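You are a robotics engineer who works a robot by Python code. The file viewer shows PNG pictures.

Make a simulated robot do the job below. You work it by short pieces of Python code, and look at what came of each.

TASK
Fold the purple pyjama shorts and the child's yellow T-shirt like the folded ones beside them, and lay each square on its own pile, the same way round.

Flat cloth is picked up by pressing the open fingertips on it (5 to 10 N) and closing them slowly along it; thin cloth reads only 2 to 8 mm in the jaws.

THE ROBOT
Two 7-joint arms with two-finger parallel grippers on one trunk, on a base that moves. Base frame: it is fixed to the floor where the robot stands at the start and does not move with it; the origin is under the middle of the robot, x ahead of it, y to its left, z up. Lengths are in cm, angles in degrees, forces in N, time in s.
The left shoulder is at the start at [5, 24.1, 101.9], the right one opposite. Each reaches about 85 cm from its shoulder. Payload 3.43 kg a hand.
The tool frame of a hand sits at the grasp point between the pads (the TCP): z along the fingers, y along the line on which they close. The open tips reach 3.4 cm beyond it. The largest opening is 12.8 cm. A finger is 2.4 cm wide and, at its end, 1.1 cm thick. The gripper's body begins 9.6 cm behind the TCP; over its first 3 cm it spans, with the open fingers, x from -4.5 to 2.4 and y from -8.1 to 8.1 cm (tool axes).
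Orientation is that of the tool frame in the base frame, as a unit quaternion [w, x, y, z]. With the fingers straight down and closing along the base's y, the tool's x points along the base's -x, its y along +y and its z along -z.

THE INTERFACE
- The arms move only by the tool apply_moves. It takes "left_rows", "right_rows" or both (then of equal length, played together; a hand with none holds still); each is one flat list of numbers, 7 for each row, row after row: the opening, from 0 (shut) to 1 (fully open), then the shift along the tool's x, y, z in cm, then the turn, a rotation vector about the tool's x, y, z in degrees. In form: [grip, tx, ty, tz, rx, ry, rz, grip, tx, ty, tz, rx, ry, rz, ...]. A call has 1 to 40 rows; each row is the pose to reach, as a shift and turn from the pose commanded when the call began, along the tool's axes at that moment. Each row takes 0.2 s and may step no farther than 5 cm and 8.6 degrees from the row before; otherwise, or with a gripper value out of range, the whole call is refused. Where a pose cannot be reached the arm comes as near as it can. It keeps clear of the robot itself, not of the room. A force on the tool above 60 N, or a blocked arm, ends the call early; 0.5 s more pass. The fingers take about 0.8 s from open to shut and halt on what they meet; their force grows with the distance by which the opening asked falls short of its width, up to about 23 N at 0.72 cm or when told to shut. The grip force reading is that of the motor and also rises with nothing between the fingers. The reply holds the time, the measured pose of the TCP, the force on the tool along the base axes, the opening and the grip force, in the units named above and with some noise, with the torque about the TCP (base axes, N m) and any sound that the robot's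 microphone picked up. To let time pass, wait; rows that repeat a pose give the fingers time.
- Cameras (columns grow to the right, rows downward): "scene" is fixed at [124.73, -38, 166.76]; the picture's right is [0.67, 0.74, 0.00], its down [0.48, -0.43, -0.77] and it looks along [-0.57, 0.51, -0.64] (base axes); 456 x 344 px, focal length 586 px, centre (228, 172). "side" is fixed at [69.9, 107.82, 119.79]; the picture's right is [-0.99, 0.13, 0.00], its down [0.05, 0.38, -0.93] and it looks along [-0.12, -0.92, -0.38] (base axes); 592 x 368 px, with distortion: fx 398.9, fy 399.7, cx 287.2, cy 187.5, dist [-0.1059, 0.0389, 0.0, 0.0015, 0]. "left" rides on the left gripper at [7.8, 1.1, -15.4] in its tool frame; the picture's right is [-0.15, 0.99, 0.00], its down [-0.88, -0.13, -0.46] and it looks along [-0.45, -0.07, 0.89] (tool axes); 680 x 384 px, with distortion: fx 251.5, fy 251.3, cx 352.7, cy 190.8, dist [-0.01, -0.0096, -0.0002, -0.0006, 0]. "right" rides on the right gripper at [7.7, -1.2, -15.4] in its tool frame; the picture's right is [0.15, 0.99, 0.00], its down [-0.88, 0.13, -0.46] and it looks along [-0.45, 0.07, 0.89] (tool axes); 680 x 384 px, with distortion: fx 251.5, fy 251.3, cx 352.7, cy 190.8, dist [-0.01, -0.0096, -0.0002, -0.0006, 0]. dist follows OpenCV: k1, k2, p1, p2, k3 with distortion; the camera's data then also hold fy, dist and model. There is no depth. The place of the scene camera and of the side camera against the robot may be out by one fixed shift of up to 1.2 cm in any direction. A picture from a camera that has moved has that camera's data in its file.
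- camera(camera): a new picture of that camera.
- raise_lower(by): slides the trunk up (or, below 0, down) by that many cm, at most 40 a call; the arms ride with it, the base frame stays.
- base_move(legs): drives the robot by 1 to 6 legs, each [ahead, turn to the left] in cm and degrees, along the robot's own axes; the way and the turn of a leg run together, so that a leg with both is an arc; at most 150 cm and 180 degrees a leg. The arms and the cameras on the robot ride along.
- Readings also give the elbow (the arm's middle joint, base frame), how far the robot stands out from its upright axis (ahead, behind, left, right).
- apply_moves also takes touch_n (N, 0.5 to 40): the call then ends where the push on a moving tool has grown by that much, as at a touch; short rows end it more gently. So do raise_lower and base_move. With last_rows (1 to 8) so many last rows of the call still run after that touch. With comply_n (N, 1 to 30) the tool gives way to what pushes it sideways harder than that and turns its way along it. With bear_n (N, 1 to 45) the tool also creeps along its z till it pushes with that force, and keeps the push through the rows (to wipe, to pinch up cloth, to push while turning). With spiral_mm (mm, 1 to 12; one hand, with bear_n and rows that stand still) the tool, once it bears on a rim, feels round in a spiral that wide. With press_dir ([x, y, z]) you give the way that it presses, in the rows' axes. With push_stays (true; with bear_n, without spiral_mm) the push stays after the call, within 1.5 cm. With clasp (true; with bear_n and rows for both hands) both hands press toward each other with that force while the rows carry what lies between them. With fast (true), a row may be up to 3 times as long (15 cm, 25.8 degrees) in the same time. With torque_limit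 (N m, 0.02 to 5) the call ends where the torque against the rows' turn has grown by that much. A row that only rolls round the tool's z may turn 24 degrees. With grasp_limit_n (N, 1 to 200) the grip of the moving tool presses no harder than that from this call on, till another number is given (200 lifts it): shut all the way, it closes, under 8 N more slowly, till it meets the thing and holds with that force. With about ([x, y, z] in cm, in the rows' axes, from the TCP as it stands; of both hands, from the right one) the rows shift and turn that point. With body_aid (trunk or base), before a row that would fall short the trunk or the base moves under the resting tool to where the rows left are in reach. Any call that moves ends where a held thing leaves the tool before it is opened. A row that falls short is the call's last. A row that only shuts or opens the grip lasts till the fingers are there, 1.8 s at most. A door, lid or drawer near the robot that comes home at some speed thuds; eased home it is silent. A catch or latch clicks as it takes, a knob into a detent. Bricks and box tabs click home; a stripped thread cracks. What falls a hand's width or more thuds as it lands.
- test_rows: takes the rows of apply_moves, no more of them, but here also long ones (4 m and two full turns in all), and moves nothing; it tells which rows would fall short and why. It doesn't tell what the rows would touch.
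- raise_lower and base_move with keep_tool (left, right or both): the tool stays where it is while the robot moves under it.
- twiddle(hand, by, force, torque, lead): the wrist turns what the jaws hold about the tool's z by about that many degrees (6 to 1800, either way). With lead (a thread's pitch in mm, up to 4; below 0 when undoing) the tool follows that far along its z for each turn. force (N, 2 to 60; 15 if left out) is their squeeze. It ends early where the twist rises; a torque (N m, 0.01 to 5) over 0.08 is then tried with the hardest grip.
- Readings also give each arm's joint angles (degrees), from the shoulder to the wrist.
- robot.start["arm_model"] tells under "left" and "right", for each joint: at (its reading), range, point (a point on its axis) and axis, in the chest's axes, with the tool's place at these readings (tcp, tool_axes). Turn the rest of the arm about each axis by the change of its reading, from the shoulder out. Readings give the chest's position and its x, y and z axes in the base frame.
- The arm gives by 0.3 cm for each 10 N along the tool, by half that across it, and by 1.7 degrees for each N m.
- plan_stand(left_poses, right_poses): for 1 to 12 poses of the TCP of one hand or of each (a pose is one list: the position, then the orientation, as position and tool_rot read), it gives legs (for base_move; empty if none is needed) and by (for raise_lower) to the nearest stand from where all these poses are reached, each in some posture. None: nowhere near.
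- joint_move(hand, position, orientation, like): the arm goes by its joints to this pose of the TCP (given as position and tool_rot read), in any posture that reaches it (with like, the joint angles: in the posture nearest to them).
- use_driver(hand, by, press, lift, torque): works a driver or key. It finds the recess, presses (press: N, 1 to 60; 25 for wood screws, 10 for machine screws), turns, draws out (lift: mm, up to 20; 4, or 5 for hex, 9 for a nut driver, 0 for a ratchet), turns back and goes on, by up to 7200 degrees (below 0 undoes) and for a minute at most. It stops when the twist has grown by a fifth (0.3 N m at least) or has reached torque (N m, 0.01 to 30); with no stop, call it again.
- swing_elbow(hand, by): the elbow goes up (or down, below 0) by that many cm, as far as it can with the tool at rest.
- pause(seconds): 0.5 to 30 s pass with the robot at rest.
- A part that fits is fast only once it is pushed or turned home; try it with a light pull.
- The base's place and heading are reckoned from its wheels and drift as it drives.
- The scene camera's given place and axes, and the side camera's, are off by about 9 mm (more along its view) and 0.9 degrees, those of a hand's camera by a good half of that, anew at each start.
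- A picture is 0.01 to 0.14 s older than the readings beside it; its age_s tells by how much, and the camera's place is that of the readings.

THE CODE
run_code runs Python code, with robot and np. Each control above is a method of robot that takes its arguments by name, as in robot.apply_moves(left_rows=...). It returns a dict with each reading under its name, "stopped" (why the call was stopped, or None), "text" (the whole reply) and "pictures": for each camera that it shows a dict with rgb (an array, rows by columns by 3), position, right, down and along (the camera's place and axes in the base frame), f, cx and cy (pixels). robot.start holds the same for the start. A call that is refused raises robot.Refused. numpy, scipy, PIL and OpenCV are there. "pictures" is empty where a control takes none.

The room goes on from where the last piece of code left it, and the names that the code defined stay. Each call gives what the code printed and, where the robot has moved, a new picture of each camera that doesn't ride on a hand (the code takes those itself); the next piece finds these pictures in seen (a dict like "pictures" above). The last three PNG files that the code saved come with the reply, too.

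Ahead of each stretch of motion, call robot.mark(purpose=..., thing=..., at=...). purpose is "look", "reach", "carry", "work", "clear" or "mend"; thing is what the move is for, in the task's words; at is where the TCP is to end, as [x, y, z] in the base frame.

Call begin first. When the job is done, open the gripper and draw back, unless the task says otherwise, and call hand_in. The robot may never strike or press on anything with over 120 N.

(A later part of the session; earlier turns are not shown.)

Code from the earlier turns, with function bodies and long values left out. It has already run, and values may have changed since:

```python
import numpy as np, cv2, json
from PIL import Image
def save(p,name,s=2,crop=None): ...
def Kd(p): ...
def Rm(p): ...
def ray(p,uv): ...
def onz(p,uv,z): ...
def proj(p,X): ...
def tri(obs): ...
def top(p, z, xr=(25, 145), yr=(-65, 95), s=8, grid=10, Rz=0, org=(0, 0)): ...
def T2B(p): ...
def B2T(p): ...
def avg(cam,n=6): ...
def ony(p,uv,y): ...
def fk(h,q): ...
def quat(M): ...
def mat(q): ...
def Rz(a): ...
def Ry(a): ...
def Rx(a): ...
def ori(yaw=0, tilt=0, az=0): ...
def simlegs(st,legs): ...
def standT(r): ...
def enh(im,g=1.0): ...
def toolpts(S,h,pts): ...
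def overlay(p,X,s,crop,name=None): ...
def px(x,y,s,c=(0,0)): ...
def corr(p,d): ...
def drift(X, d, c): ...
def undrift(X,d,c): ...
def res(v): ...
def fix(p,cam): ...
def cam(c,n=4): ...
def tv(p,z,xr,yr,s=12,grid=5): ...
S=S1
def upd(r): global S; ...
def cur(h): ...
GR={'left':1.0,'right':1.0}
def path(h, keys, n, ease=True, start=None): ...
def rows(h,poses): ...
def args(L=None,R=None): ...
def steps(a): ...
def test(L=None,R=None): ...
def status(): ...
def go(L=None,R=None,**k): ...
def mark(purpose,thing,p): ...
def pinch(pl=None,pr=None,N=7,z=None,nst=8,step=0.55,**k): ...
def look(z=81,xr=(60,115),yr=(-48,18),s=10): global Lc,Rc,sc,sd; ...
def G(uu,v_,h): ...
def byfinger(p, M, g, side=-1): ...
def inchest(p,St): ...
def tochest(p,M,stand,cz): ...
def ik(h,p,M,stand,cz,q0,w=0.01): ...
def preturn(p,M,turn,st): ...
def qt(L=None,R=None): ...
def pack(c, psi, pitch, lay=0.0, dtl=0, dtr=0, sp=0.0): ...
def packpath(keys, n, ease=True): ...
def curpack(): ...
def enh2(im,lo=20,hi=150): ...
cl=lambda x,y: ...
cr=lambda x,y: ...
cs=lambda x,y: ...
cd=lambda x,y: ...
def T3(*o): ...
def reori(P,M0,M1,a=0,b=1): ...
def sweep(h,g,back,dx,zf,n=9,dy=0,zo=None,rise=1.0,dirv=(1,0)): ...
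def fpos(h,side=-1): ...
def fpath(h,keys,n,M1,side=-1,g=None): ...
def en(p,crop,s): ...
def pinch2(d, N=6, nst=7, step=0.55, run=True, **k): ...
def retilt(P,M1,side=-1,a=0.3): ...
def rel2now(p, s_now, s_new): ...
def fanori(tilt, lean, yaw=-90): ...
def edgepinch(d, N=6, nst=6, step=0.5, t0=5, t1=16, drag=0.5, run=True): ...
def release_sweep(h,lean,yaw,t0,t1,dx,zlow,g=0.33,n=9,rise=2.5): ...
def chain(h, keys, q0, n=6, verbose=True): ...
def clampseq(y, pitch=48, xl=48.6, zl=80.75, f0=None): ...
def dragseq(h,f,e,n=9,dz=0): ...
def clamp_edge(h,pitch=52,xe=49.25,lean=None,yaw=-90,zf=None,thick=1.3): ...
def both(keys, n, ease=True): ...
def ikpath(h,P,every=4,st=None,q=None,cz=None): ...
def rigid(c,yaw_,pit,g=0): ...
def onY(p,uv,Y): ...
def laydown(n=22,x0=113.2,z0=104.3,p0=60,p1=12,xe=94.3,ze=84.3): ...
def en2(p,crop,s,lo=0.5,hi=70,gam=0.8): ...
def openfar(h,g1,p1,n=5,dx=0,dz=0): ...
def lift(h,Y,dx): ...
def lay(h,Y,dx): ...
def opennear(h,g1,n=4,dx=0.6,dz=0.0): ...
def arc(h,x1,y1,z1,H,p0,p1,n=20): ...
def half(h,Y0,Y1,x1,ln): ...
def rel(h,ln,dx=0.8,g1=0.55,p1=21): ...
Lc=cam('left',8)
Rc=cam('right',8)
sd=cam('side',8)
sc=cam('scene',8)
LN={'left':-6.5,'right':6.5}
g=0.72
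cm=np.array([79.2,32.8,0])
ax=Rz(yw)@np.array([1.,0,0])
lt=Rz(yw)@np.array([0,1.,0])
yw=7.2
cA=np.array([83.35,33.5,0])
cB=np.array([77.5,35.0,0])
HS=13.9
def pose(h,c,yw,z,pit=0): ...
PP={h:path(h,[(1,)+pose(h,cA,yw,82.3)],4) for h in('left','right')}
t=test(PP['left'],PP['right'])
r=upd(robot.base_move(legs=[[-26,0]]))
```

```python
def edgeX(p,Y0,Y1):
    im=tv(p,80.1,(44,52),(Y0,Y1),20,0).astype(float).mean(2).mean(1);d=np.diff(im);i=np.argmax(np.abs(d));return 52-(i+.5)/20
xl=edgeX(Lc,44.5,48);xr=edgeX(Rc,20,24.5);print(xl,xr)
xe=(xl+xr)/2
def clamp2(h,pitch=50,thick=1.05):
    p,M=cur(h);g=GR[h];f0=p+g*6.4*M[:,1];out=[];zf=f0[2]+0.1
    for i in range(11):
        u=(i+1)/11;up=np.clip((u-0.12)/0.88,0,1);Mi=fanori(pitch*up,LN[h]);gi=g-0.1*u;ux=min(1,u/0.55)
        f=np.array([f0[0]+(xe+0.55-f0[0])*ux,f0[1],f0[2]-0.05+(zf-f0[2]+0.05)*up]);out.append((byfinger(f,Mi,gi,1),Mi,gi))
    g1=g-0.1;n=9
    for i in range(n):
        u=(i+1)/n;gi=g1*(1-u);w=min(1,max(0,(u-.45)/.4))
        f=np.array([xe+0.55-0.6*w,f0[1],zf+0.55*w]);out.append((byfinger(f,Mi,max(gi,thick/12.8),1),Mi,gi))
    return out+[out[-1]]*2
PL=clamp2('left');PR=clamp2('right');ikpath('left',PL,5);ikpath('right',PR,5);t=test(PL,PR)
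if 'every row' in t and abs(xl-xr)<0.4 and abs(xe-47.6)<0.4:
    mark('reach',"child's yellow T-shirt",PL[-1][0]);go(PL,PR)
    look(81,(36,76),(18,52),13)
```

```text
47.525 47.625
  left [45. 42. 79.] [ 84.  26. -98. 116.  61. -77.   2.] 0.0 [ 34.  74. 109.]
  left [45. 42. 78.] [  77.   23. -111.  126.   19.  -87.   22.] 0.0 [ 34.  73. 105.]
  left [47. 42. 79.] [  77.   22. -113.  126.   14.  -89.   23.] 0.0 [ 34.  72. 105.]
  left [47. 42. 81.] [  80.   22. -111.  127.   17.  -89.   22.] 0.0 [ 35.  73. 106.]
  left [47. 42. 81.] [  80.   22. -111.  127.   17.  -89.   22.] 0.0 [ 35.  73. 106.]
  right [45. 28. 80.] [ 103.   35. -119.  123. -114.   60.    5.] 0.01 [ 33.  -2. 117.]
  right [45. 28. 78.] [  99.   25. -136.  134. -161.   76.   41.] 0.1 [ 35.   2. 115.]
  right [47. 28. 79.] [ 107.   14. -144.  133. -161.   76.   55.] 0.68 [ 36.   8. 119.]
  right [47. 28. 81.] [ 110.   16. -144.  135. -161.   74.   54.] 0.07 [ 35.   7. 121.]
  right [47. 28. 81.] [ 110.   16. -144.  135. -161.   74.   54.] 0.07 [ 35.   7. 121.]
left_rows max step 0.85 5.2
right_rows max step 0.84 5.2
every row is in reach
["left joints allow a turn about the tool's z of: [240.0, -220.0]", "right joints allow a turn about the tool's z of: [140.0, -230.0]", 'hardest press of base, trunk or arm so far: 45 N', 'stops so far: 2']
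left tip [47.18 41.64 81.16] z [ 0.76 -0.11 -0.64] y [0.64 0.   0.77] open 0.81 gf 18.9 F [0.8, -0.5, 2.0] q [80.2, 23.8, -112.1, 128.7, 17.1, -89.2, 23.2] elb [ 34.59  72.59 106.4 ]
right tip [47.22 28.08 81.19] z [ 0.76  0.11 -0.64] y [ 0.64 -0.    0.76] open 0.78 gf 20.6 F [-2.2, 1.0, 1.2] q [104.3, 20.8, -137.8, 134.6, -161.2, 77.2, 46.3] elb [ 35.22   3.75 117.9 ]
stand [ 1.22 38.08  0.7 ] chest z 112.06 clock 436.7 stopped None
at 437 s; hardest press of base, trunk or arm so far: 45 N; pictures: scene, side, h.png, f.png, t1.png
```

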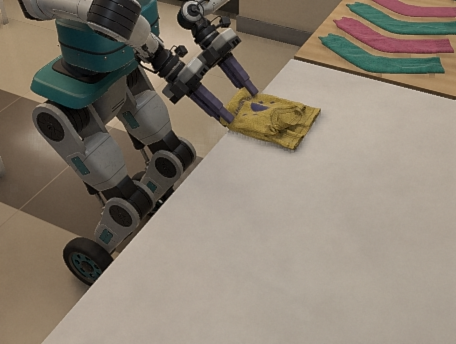

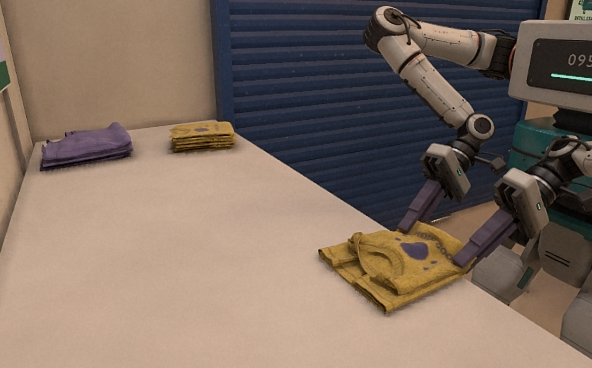

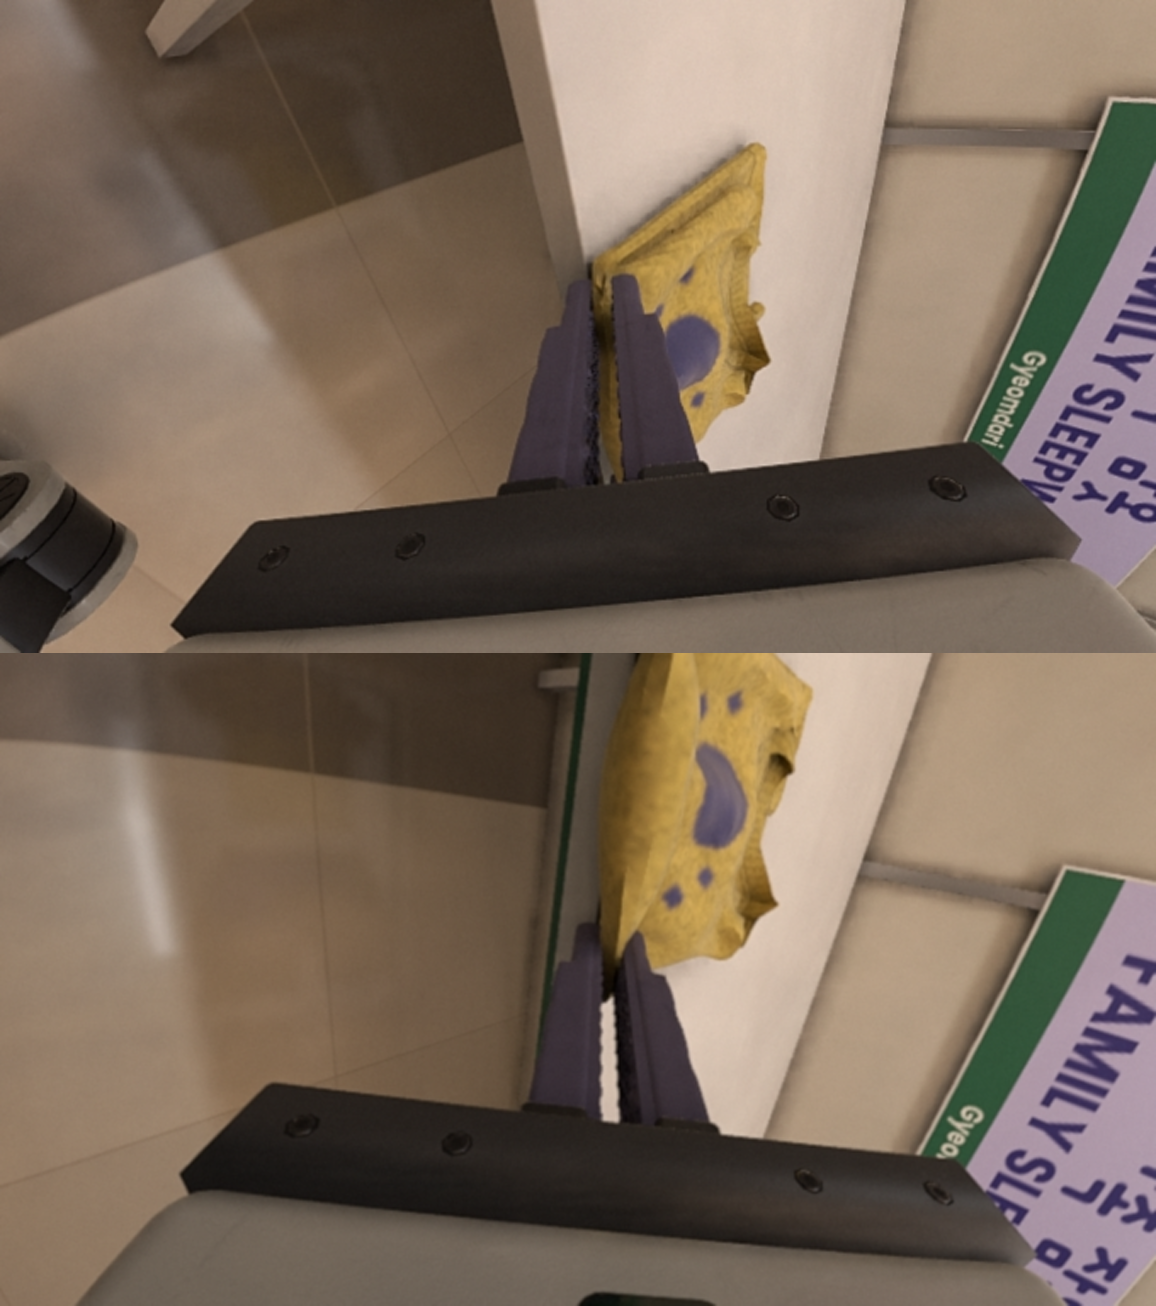

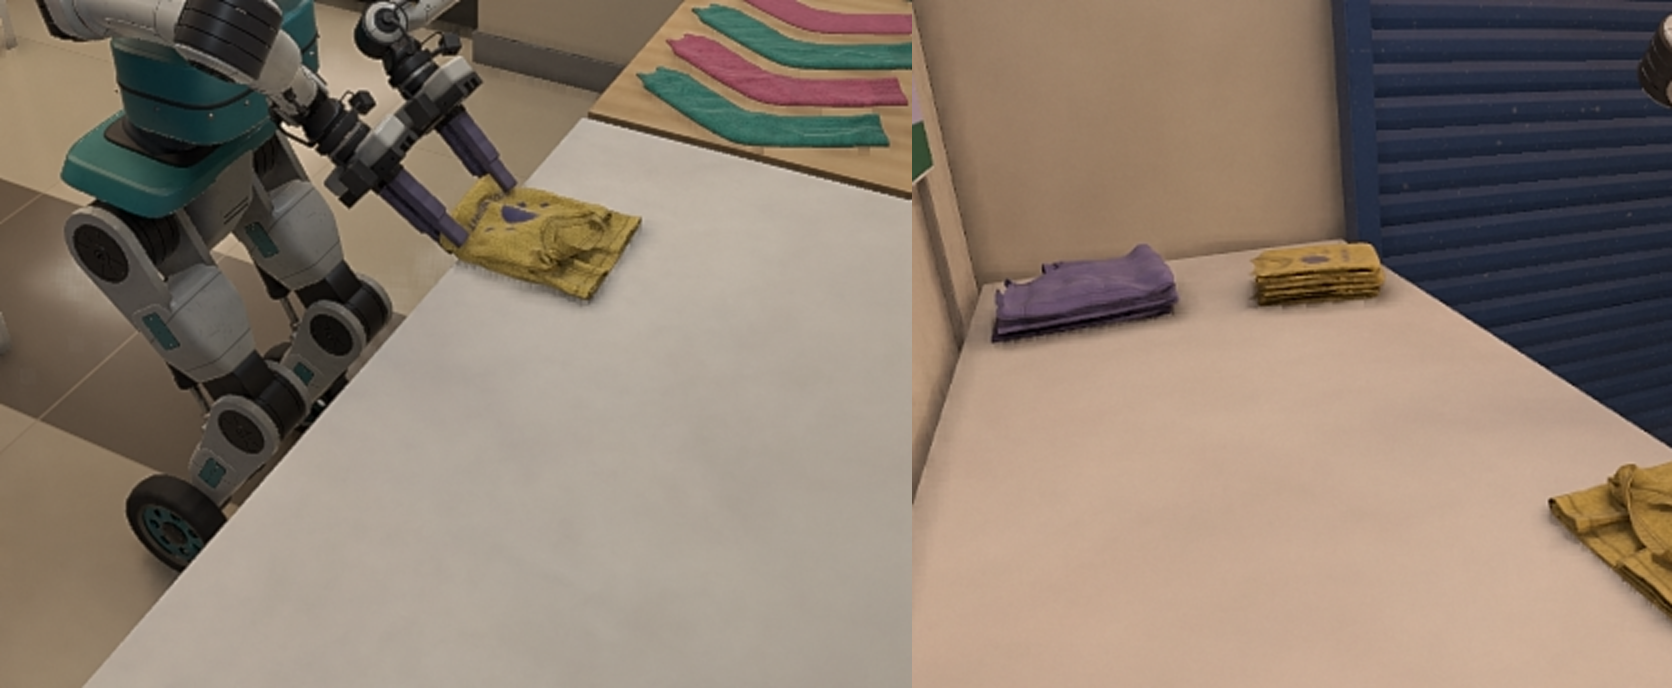

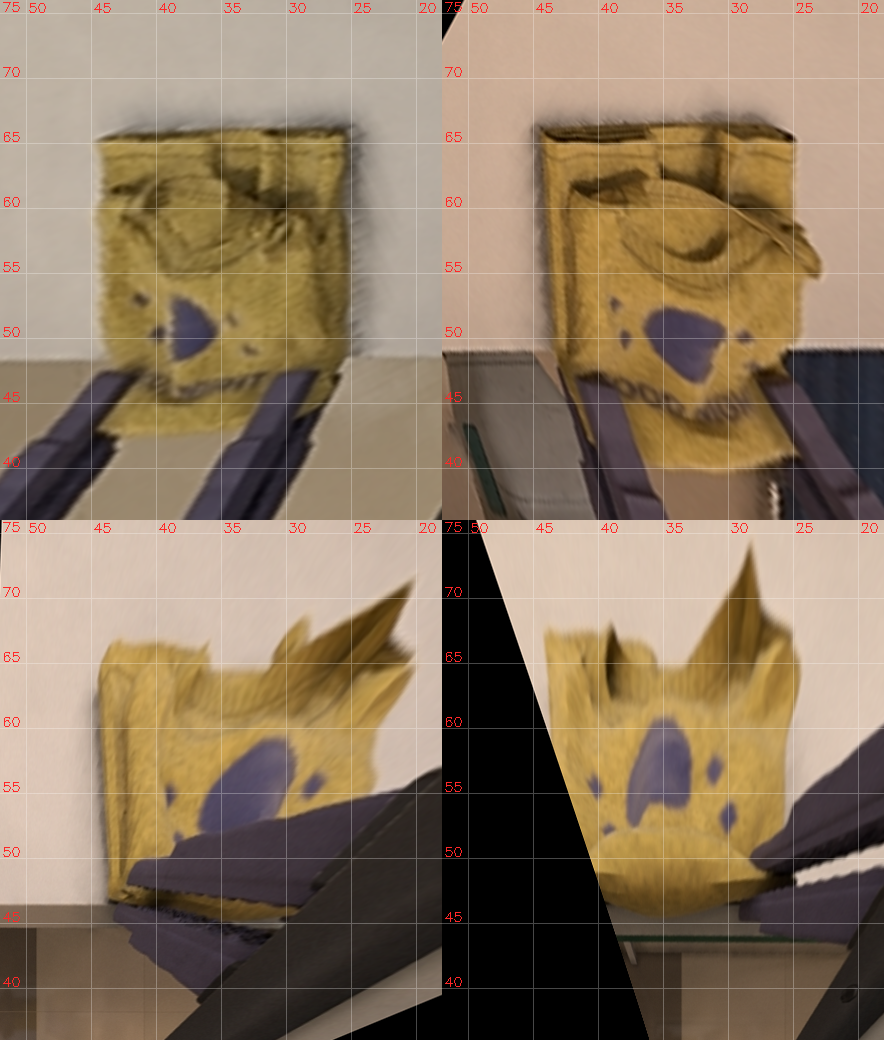

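```python
HS=13.6;Yc=34.86
PL,PR=both([(0.25,[48.8,Yc,87.5],0,46),(0.65,[54.5,Yc,99.5],0,32),(1,[55.5,Yc,109],0,20)],16)
ikpath('left',PL,8);ikpath('right',PR,8);t=test(PL,PR)
if 'every row' in t:
    mark('carry',"child's yellow T-shirt",[60,-46,87.5]);go(PL,PR)
    look(81,(36,76),(18,52),8)
    Image.fromarray(np.hstack([en(sd,(300,40,540,260),4),cv2.resize(en(sc,(190,0,320,110),8),(1040,880))])).save('a.png')
```

```text
left [53. 42. 95.] [ 96.  26. -89. 116.  60. -84.  -2.] 0.0 [ 34.  75. 115.]
  left [ 55.  42. 109.] [109.  16. -76.  79.  89. -98. -28.] 0.0 [ 34.  69. 122.]
  right [53. 28. 95.] [ 132.   31. -128.  123. -108.   52.    7.] 0.01 [ 28.  -0. 130.]
  right [ 55.  28. 109.] [ 134.   27. -112.   87.  -64.   76.  -36.] 0.0 [ 28.   2. 131.]
left_rows max step 2.87 2.7
right_rows max step 2.88 2.7
every row is in reach
["left joints allow a turn about the tool's z of: [140.0, -200.0]", "right joints allow a turn about the tool's z of: [220.0, -140.0]", 'hardest press of base, trunk or arm so far: 45 N', 'stops so far: 2']
left tip [ 55.53  41.57 108.95] z [ 0.33 -0.11 -0.94] y [ 0.94 -0.    0.34] open 0.78 gf 18.9 F [0.1, 0.9, 0.0] q [110.6, 18.2, -78.2, 80.6, 91.9, -96.3, -27.5] elb [ 34.05  69.59 123.1 ]
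right tip [ 55.46  28.13 108.98] z [ 0.34  0.11 -0.93] y [ 0.94 -0.    0.34] open 0.74 gf 19.9 F [-2.0, 2.2, -1.3] q [132.2, 26.4, -109.6, 86.8, -65.8, 77.0, -34.8] elb [ 27.99   1.34 130.9 ]
stand [ 1.21 38.08  0.7 ] chest z 112.16 clock 440.6 stopped None
at 442 s; hardest press of base, trunk or arm so far: 45 N; pictures: scene, side, f.png, t1.png, a.png
```

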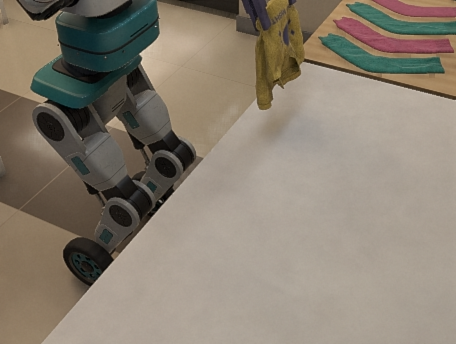

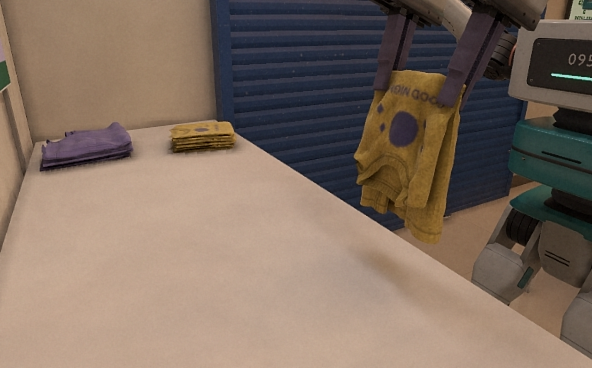

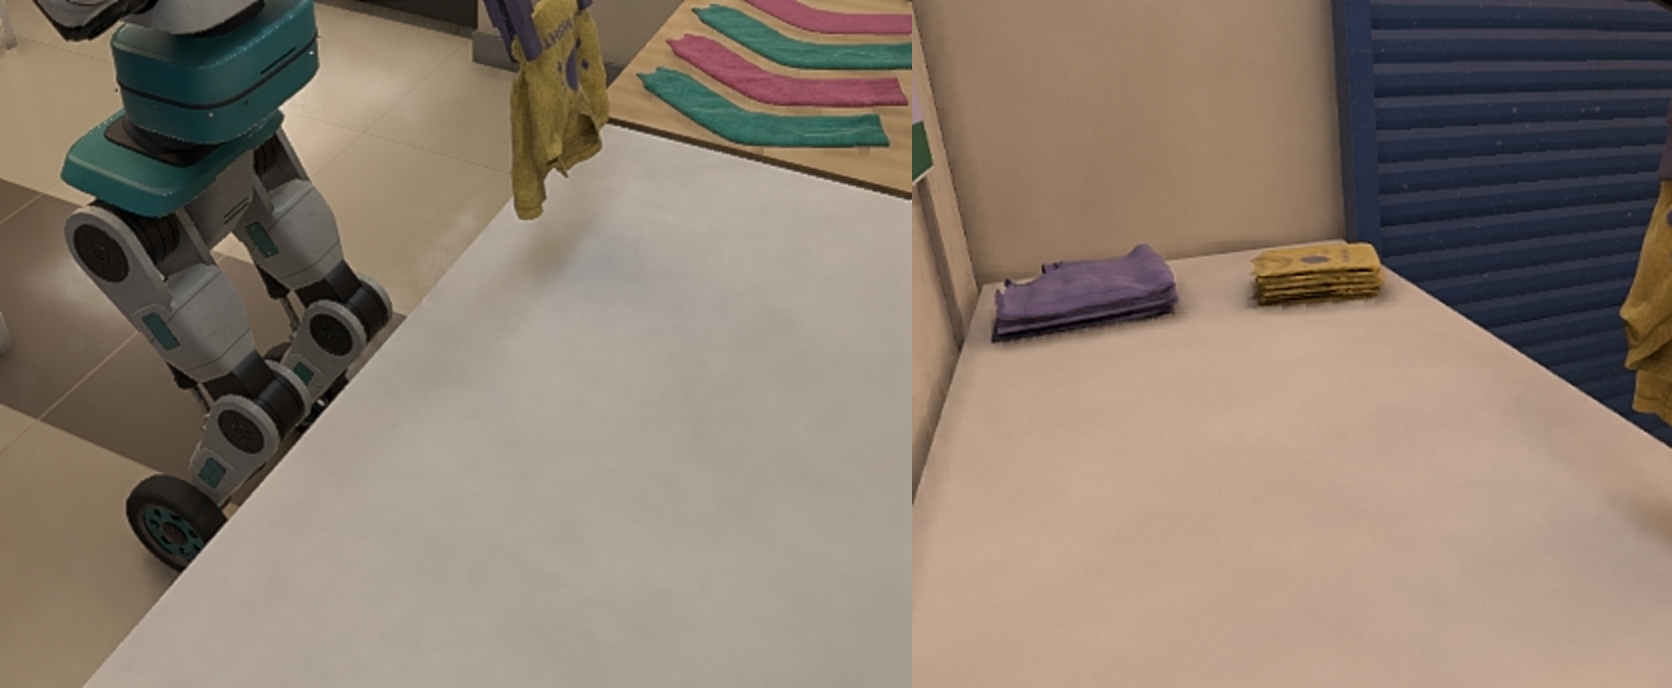

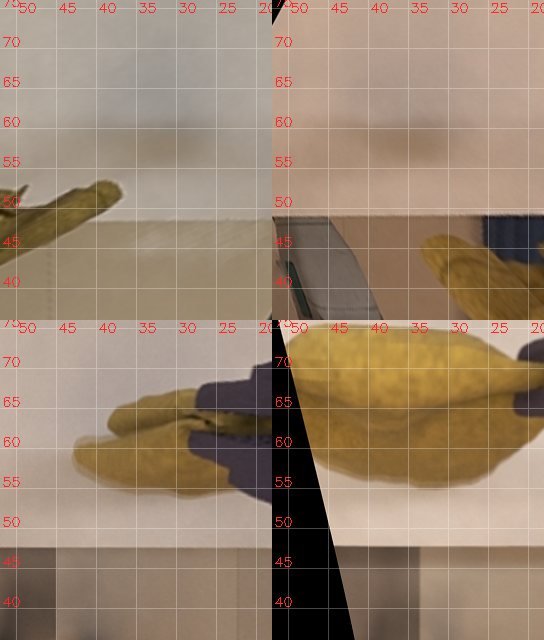

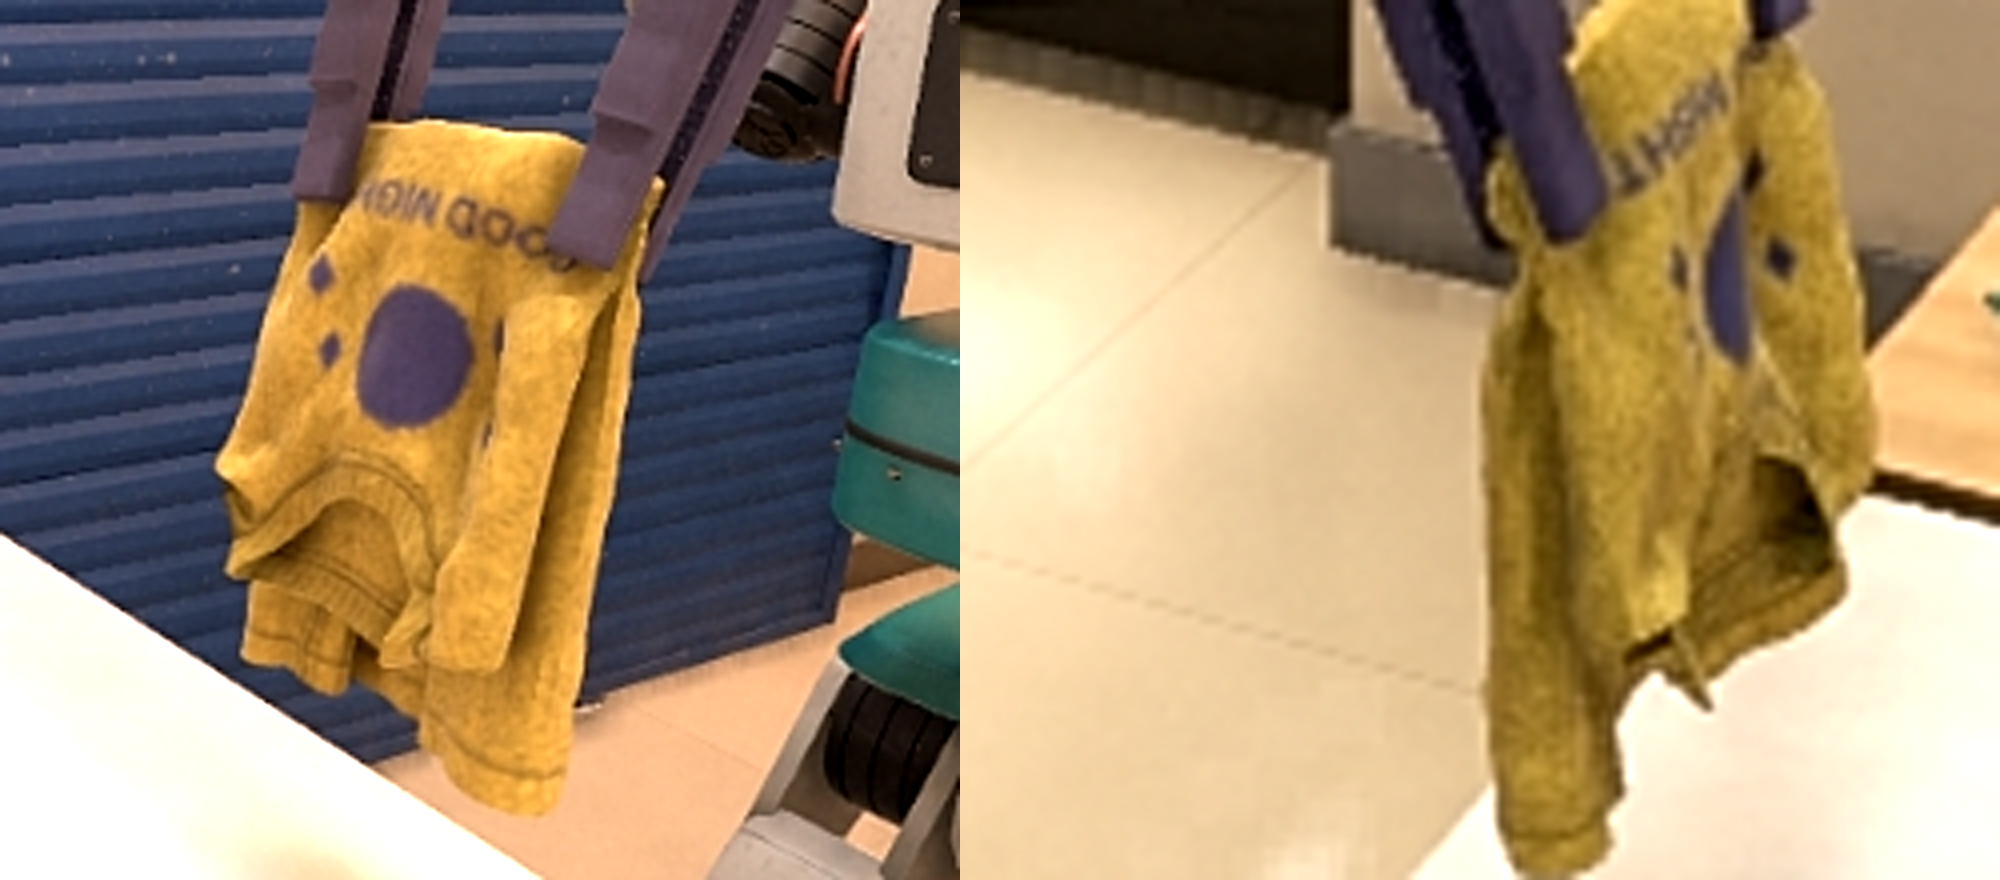

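```python
from scipy.optimize import fsolve
s0=standT(S);tg=np.array([21.3,-19.5,-35])
def L(x): return [[0,x[0]-s0[2]],[x[1],0],[14,tg[2]-x[0]]]
x=fsolve(lambda x:(simlegs(s0,L(x))-tg)[:2],[-75,46]);legs=[[round(float(a),1),round(float(b),1)] for a,b in L(x)];print(legs,simlegs(s0,legs[:2]),simlegs(s0,legs))
# check the lay-down reach from there
YW=-13.;ax=Rz(YW)@np.array([1.,0,0]);cE=np.array([58.45,-52.8,0])
for i,h in enumerate(('left','right')):
    p,M=cur(h);p=rel2now(p,tg,s0);M=Rz(tg[2]-s0[2])@M;keys=[(p,M,tg,112)]
    for s_,z_,pit in((19,108,30),(18.5,104.7,30),(9,95.5,20),(0,86.9,12)):
        a=rigid(cE+ax*s_+[0,0,z_],YW,pit)[i];keys.append((a[0],a[1],tg,112))
    chain(h,keys,S[h+'_joint angles'])
```

```text
[[0.0, -75.9], [47.9, 0.0], [14.0, 40.2]] [ 13.44  -8.23 -75.2 ] [ 21.29 -19.48 -35.  ]
  left [ 78. -50. 108.] [110.  11. -87.  65.  78. -91. -17.] 0.0 [ 65. -16. 123.]
  left [ 78. -50. 105.] [108.  13. -88.  70.  76. -89. -13.] 0.0 [ 66. -15. 121.]
  left [ 69. -48.  96.] [100.  16. -88.  87.  80. -90.   2.] 0.0 [ 68. -14. 118.]
  left [ 60. -46.  87.] [ 92.  16. -91.  99.  79. -86.  15.] 0.0 [ 68. -15. 113.]
  right [ 75. -64. 108.] [ 115.   10. -104.   43.  -65.   71.  -81.] 0.01 [ 33. -61. 124.]
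  right [ 75. -64. 105.] [ 113.   13. -106.   51.  -67.   66.  -77.] 0.0 [ 32. -63. 124.]
  right [ 66. -61.  96.] [ 114.   25. -112.   78.  -69.   63.  -65.] 0.0 [ 27. -67. 123.]
  right [ 57. -59.  87.] [ 112.   33. -118.   96.  -74.   60.  -57.] 0.0 [ 23. -69. 121.]
at 442 s; hardest press of base, trunk or arm so far: 45 N; pictures: none, as the robot has not moved
```

```python
r=upd(robot.base_move(legs=legs));print(r['text'].split('\n')[-3:]);status()
look(85.7,(44,84),(-72,-36),13)
```

```text
['chest axes: [[0.9579, -0.2871, 0.0004], [0.2871, 0.9579, 0.0006], [-0.0006, -0.0005, 1.0]]', 'hardest press of base, trunk or arm so far: 45 N', 'stops so far: 2']
left tip [ 65.24 -49.81 108.97] z [ 0.2  -0.29 -0.94] y [ 0.75 -0.56  0.34] open 0.78 gf 16.9 F [0.9, 0.5, 1.0] q [110.5, 18.0, -78.1, 80.6, 91.7, -96.4, -27.4] elb [ 64.81 -14.49 123.1 ]
right tip [ 57.16 -60.58 109.02] z [ 0.34 -0.11 -0.93] y [ 0.75 -0.56  0.34] open 0.74 gf 19.8 F [0.9, 1.0, 0.4] q [132.1, 26.7, -109.4, 86.8, -65.9, 77.1, -35.0] elb [ 19.21 -65.61 130.8 ]
stand [ 19.39 -20.71 -36.2 ] chest z 112.16 clock 449.9 stopped None
at 452 s; hardest press of base, trunk or arm so far: 45 N; pictures: scene, side, h.png, f.png, t1.png
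```

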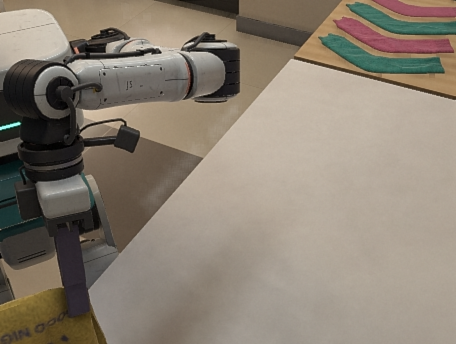

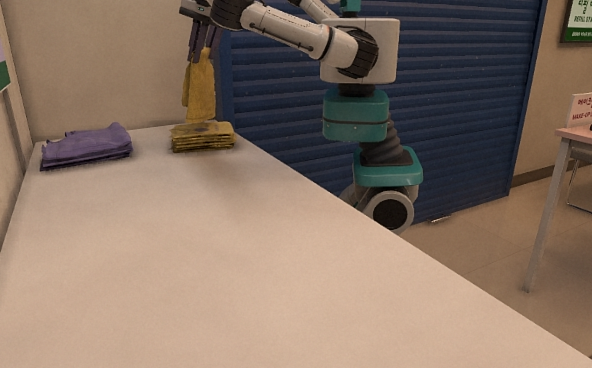

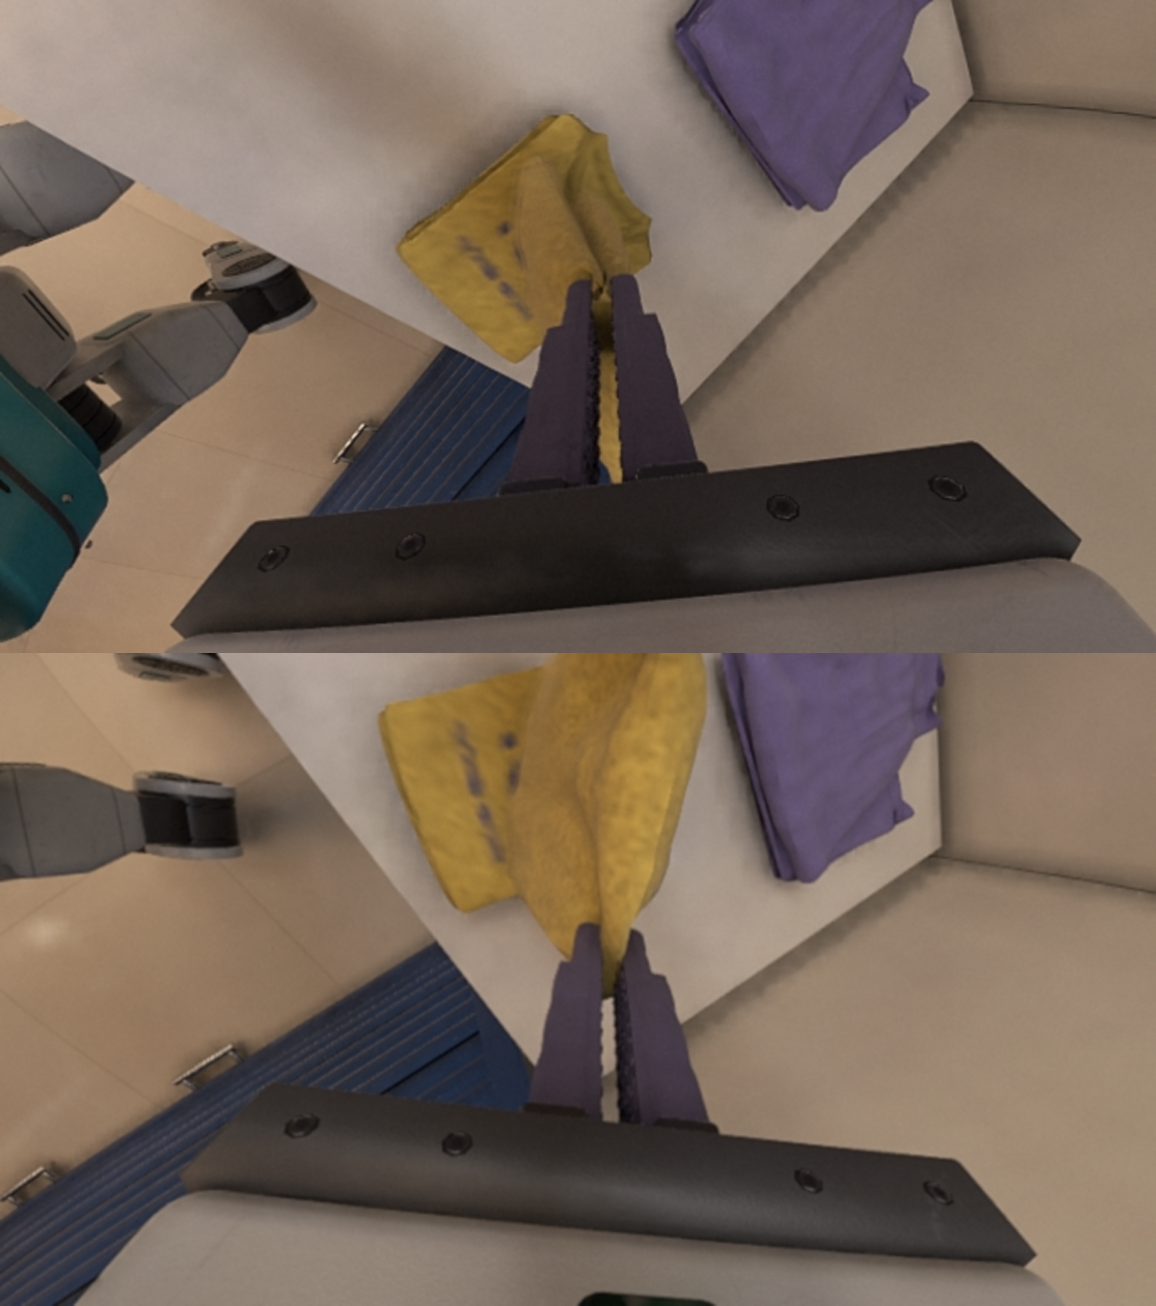

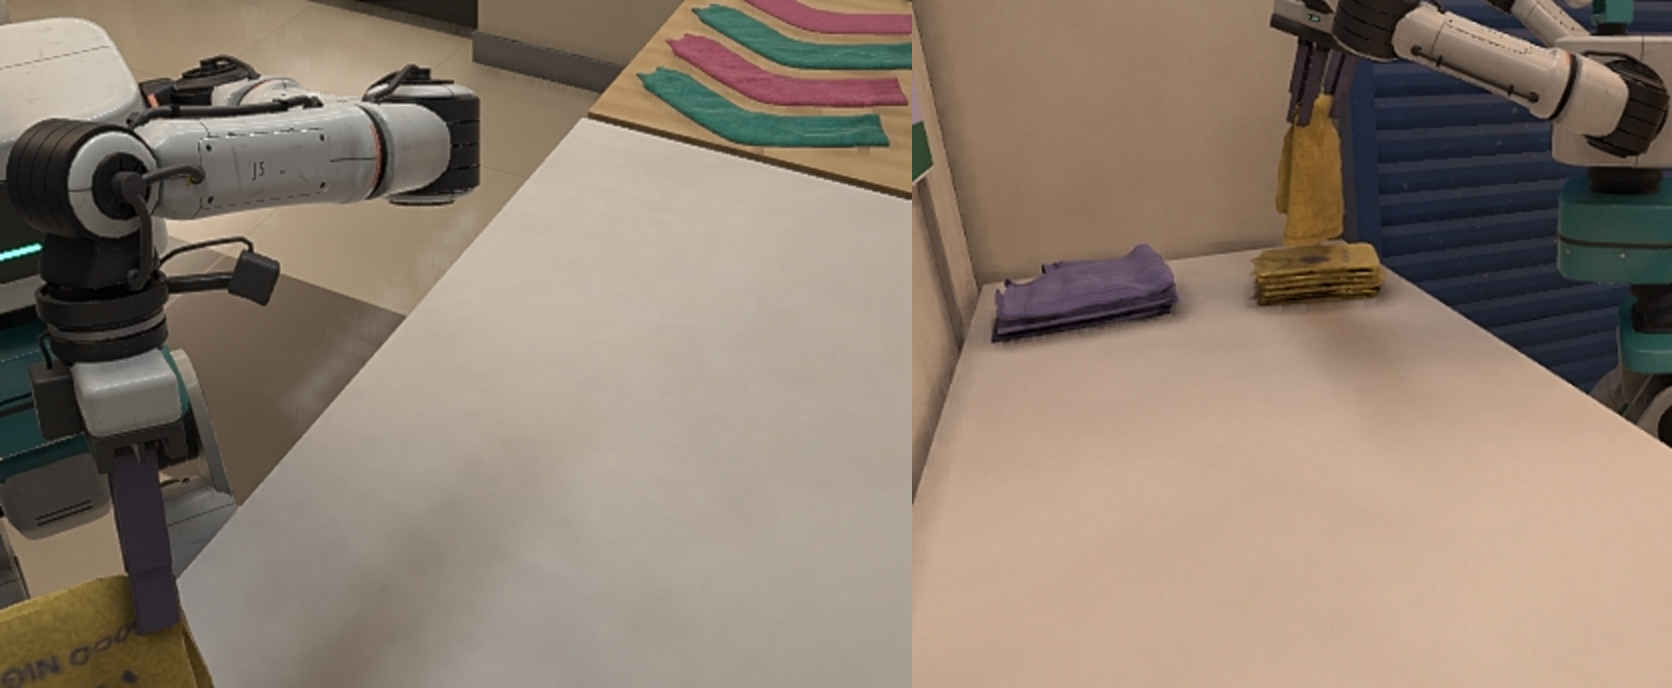

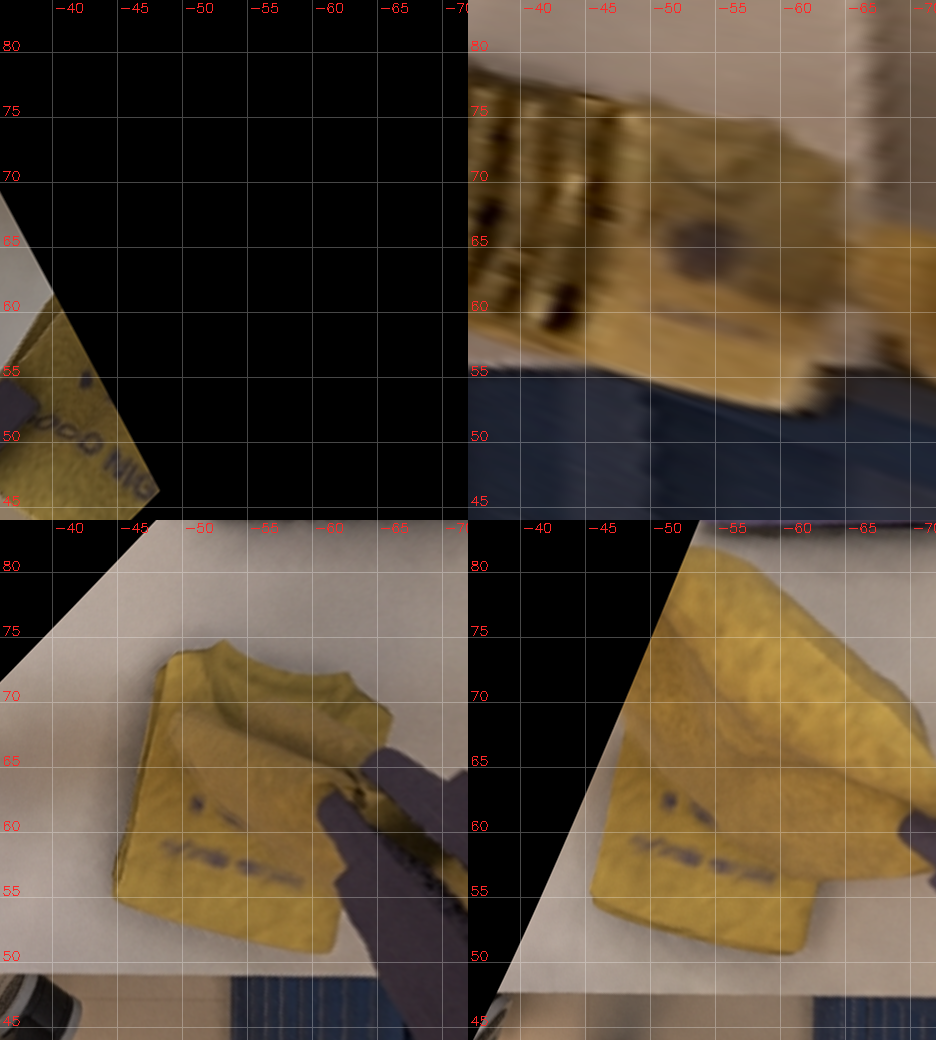

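```python
YW=-13.2;ax=Rz(YW)@np.array([1.,0,0]);cE=np.array([55.8,-54.05,0])
def C(s_,z_,l_=0): return cE+ax*s_+Rz(YW)@np.array([0,l_,0])+[0,0,z_]
PL,PR=both([(0.7,C(15.5,108.3),-16,24),(1,C(18,106.5),YW,25)],12)
ikpath('left',PL,6);ikpath('right',PR,6);t=test(PL,PR)
if 'every row' in t:
    mark('carry',"child's yellow T-shirt",rigid(C(0,86.8),YW,12)[0][0]);go(PL,PR)
    look(85.7,(48,88),(-74,-38),13)
    Image.fromarray(en(sd,(130,20,260,165),7)).save('f.png')
```

```text
left [ 71. -51. 109.] [111.  15. -83.  72.  86. -95. -21.] 0.0 [ 64. -16. 123.]
  left [ 75. -52. 106.] [110.  13. -86.  66.  82. -93. -16.] 0.0 [ 64. -17. 123.]
  right [ 66. -63. 109.] [ 121.   16. -106.   60.  -66.   76.  -63.] 0.01 [ 26. -64. 127.]
  right [ 72. -65. 106.] [ 113.    7. -103.   39.  -65.   76.  -82.] 0.0 [ 31. -61. 124.]
left_rows max step 1.01 3.1
right_rows max step 1.76 3.0
every row is in reach
["left joints allow a turn about the tool's z of: [150.0, -190.0]", "right joints allow a turn about the tool's z of: [260.0, -90.0]", 'hardest press of base, trunk or arm so far: 45 N', 'stops so far: 2']
left tip [ 74.98 -51.52 106.46] z [ 0.38 -0.21 -0.9 ] y [ 0.88 -0.2   0.42] open 0.78 gf 17.3 F [-0.7, -0.6, 0.5] q [108.4, 13.1, -84.3, 66.5, 80.0, -93.8, -15.9] elb [ 64.05 -17.2  122.  ]
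right tip [ 71.86 -64.73 106.42] z [ 0.43  0.01 -0.9 ] y [ 0.88 -0.21  0.42] open 0.74 gf 20.1 F [-0.8, 1.0, 0.2] q [112.9, 6.7, -102.1, 39.5, -65.9, 76.2, -82.1] elb [ 31.16 -61.29 123.9 ]
stand [ 19.41 -20.73 -36.2 ] chest z 112.16 clock 455.2 stopped None
at 456 s; hardest press of base, trunk or arm so far: 45 N; pictures: scene, side, h.png, t1.png, f.png
```

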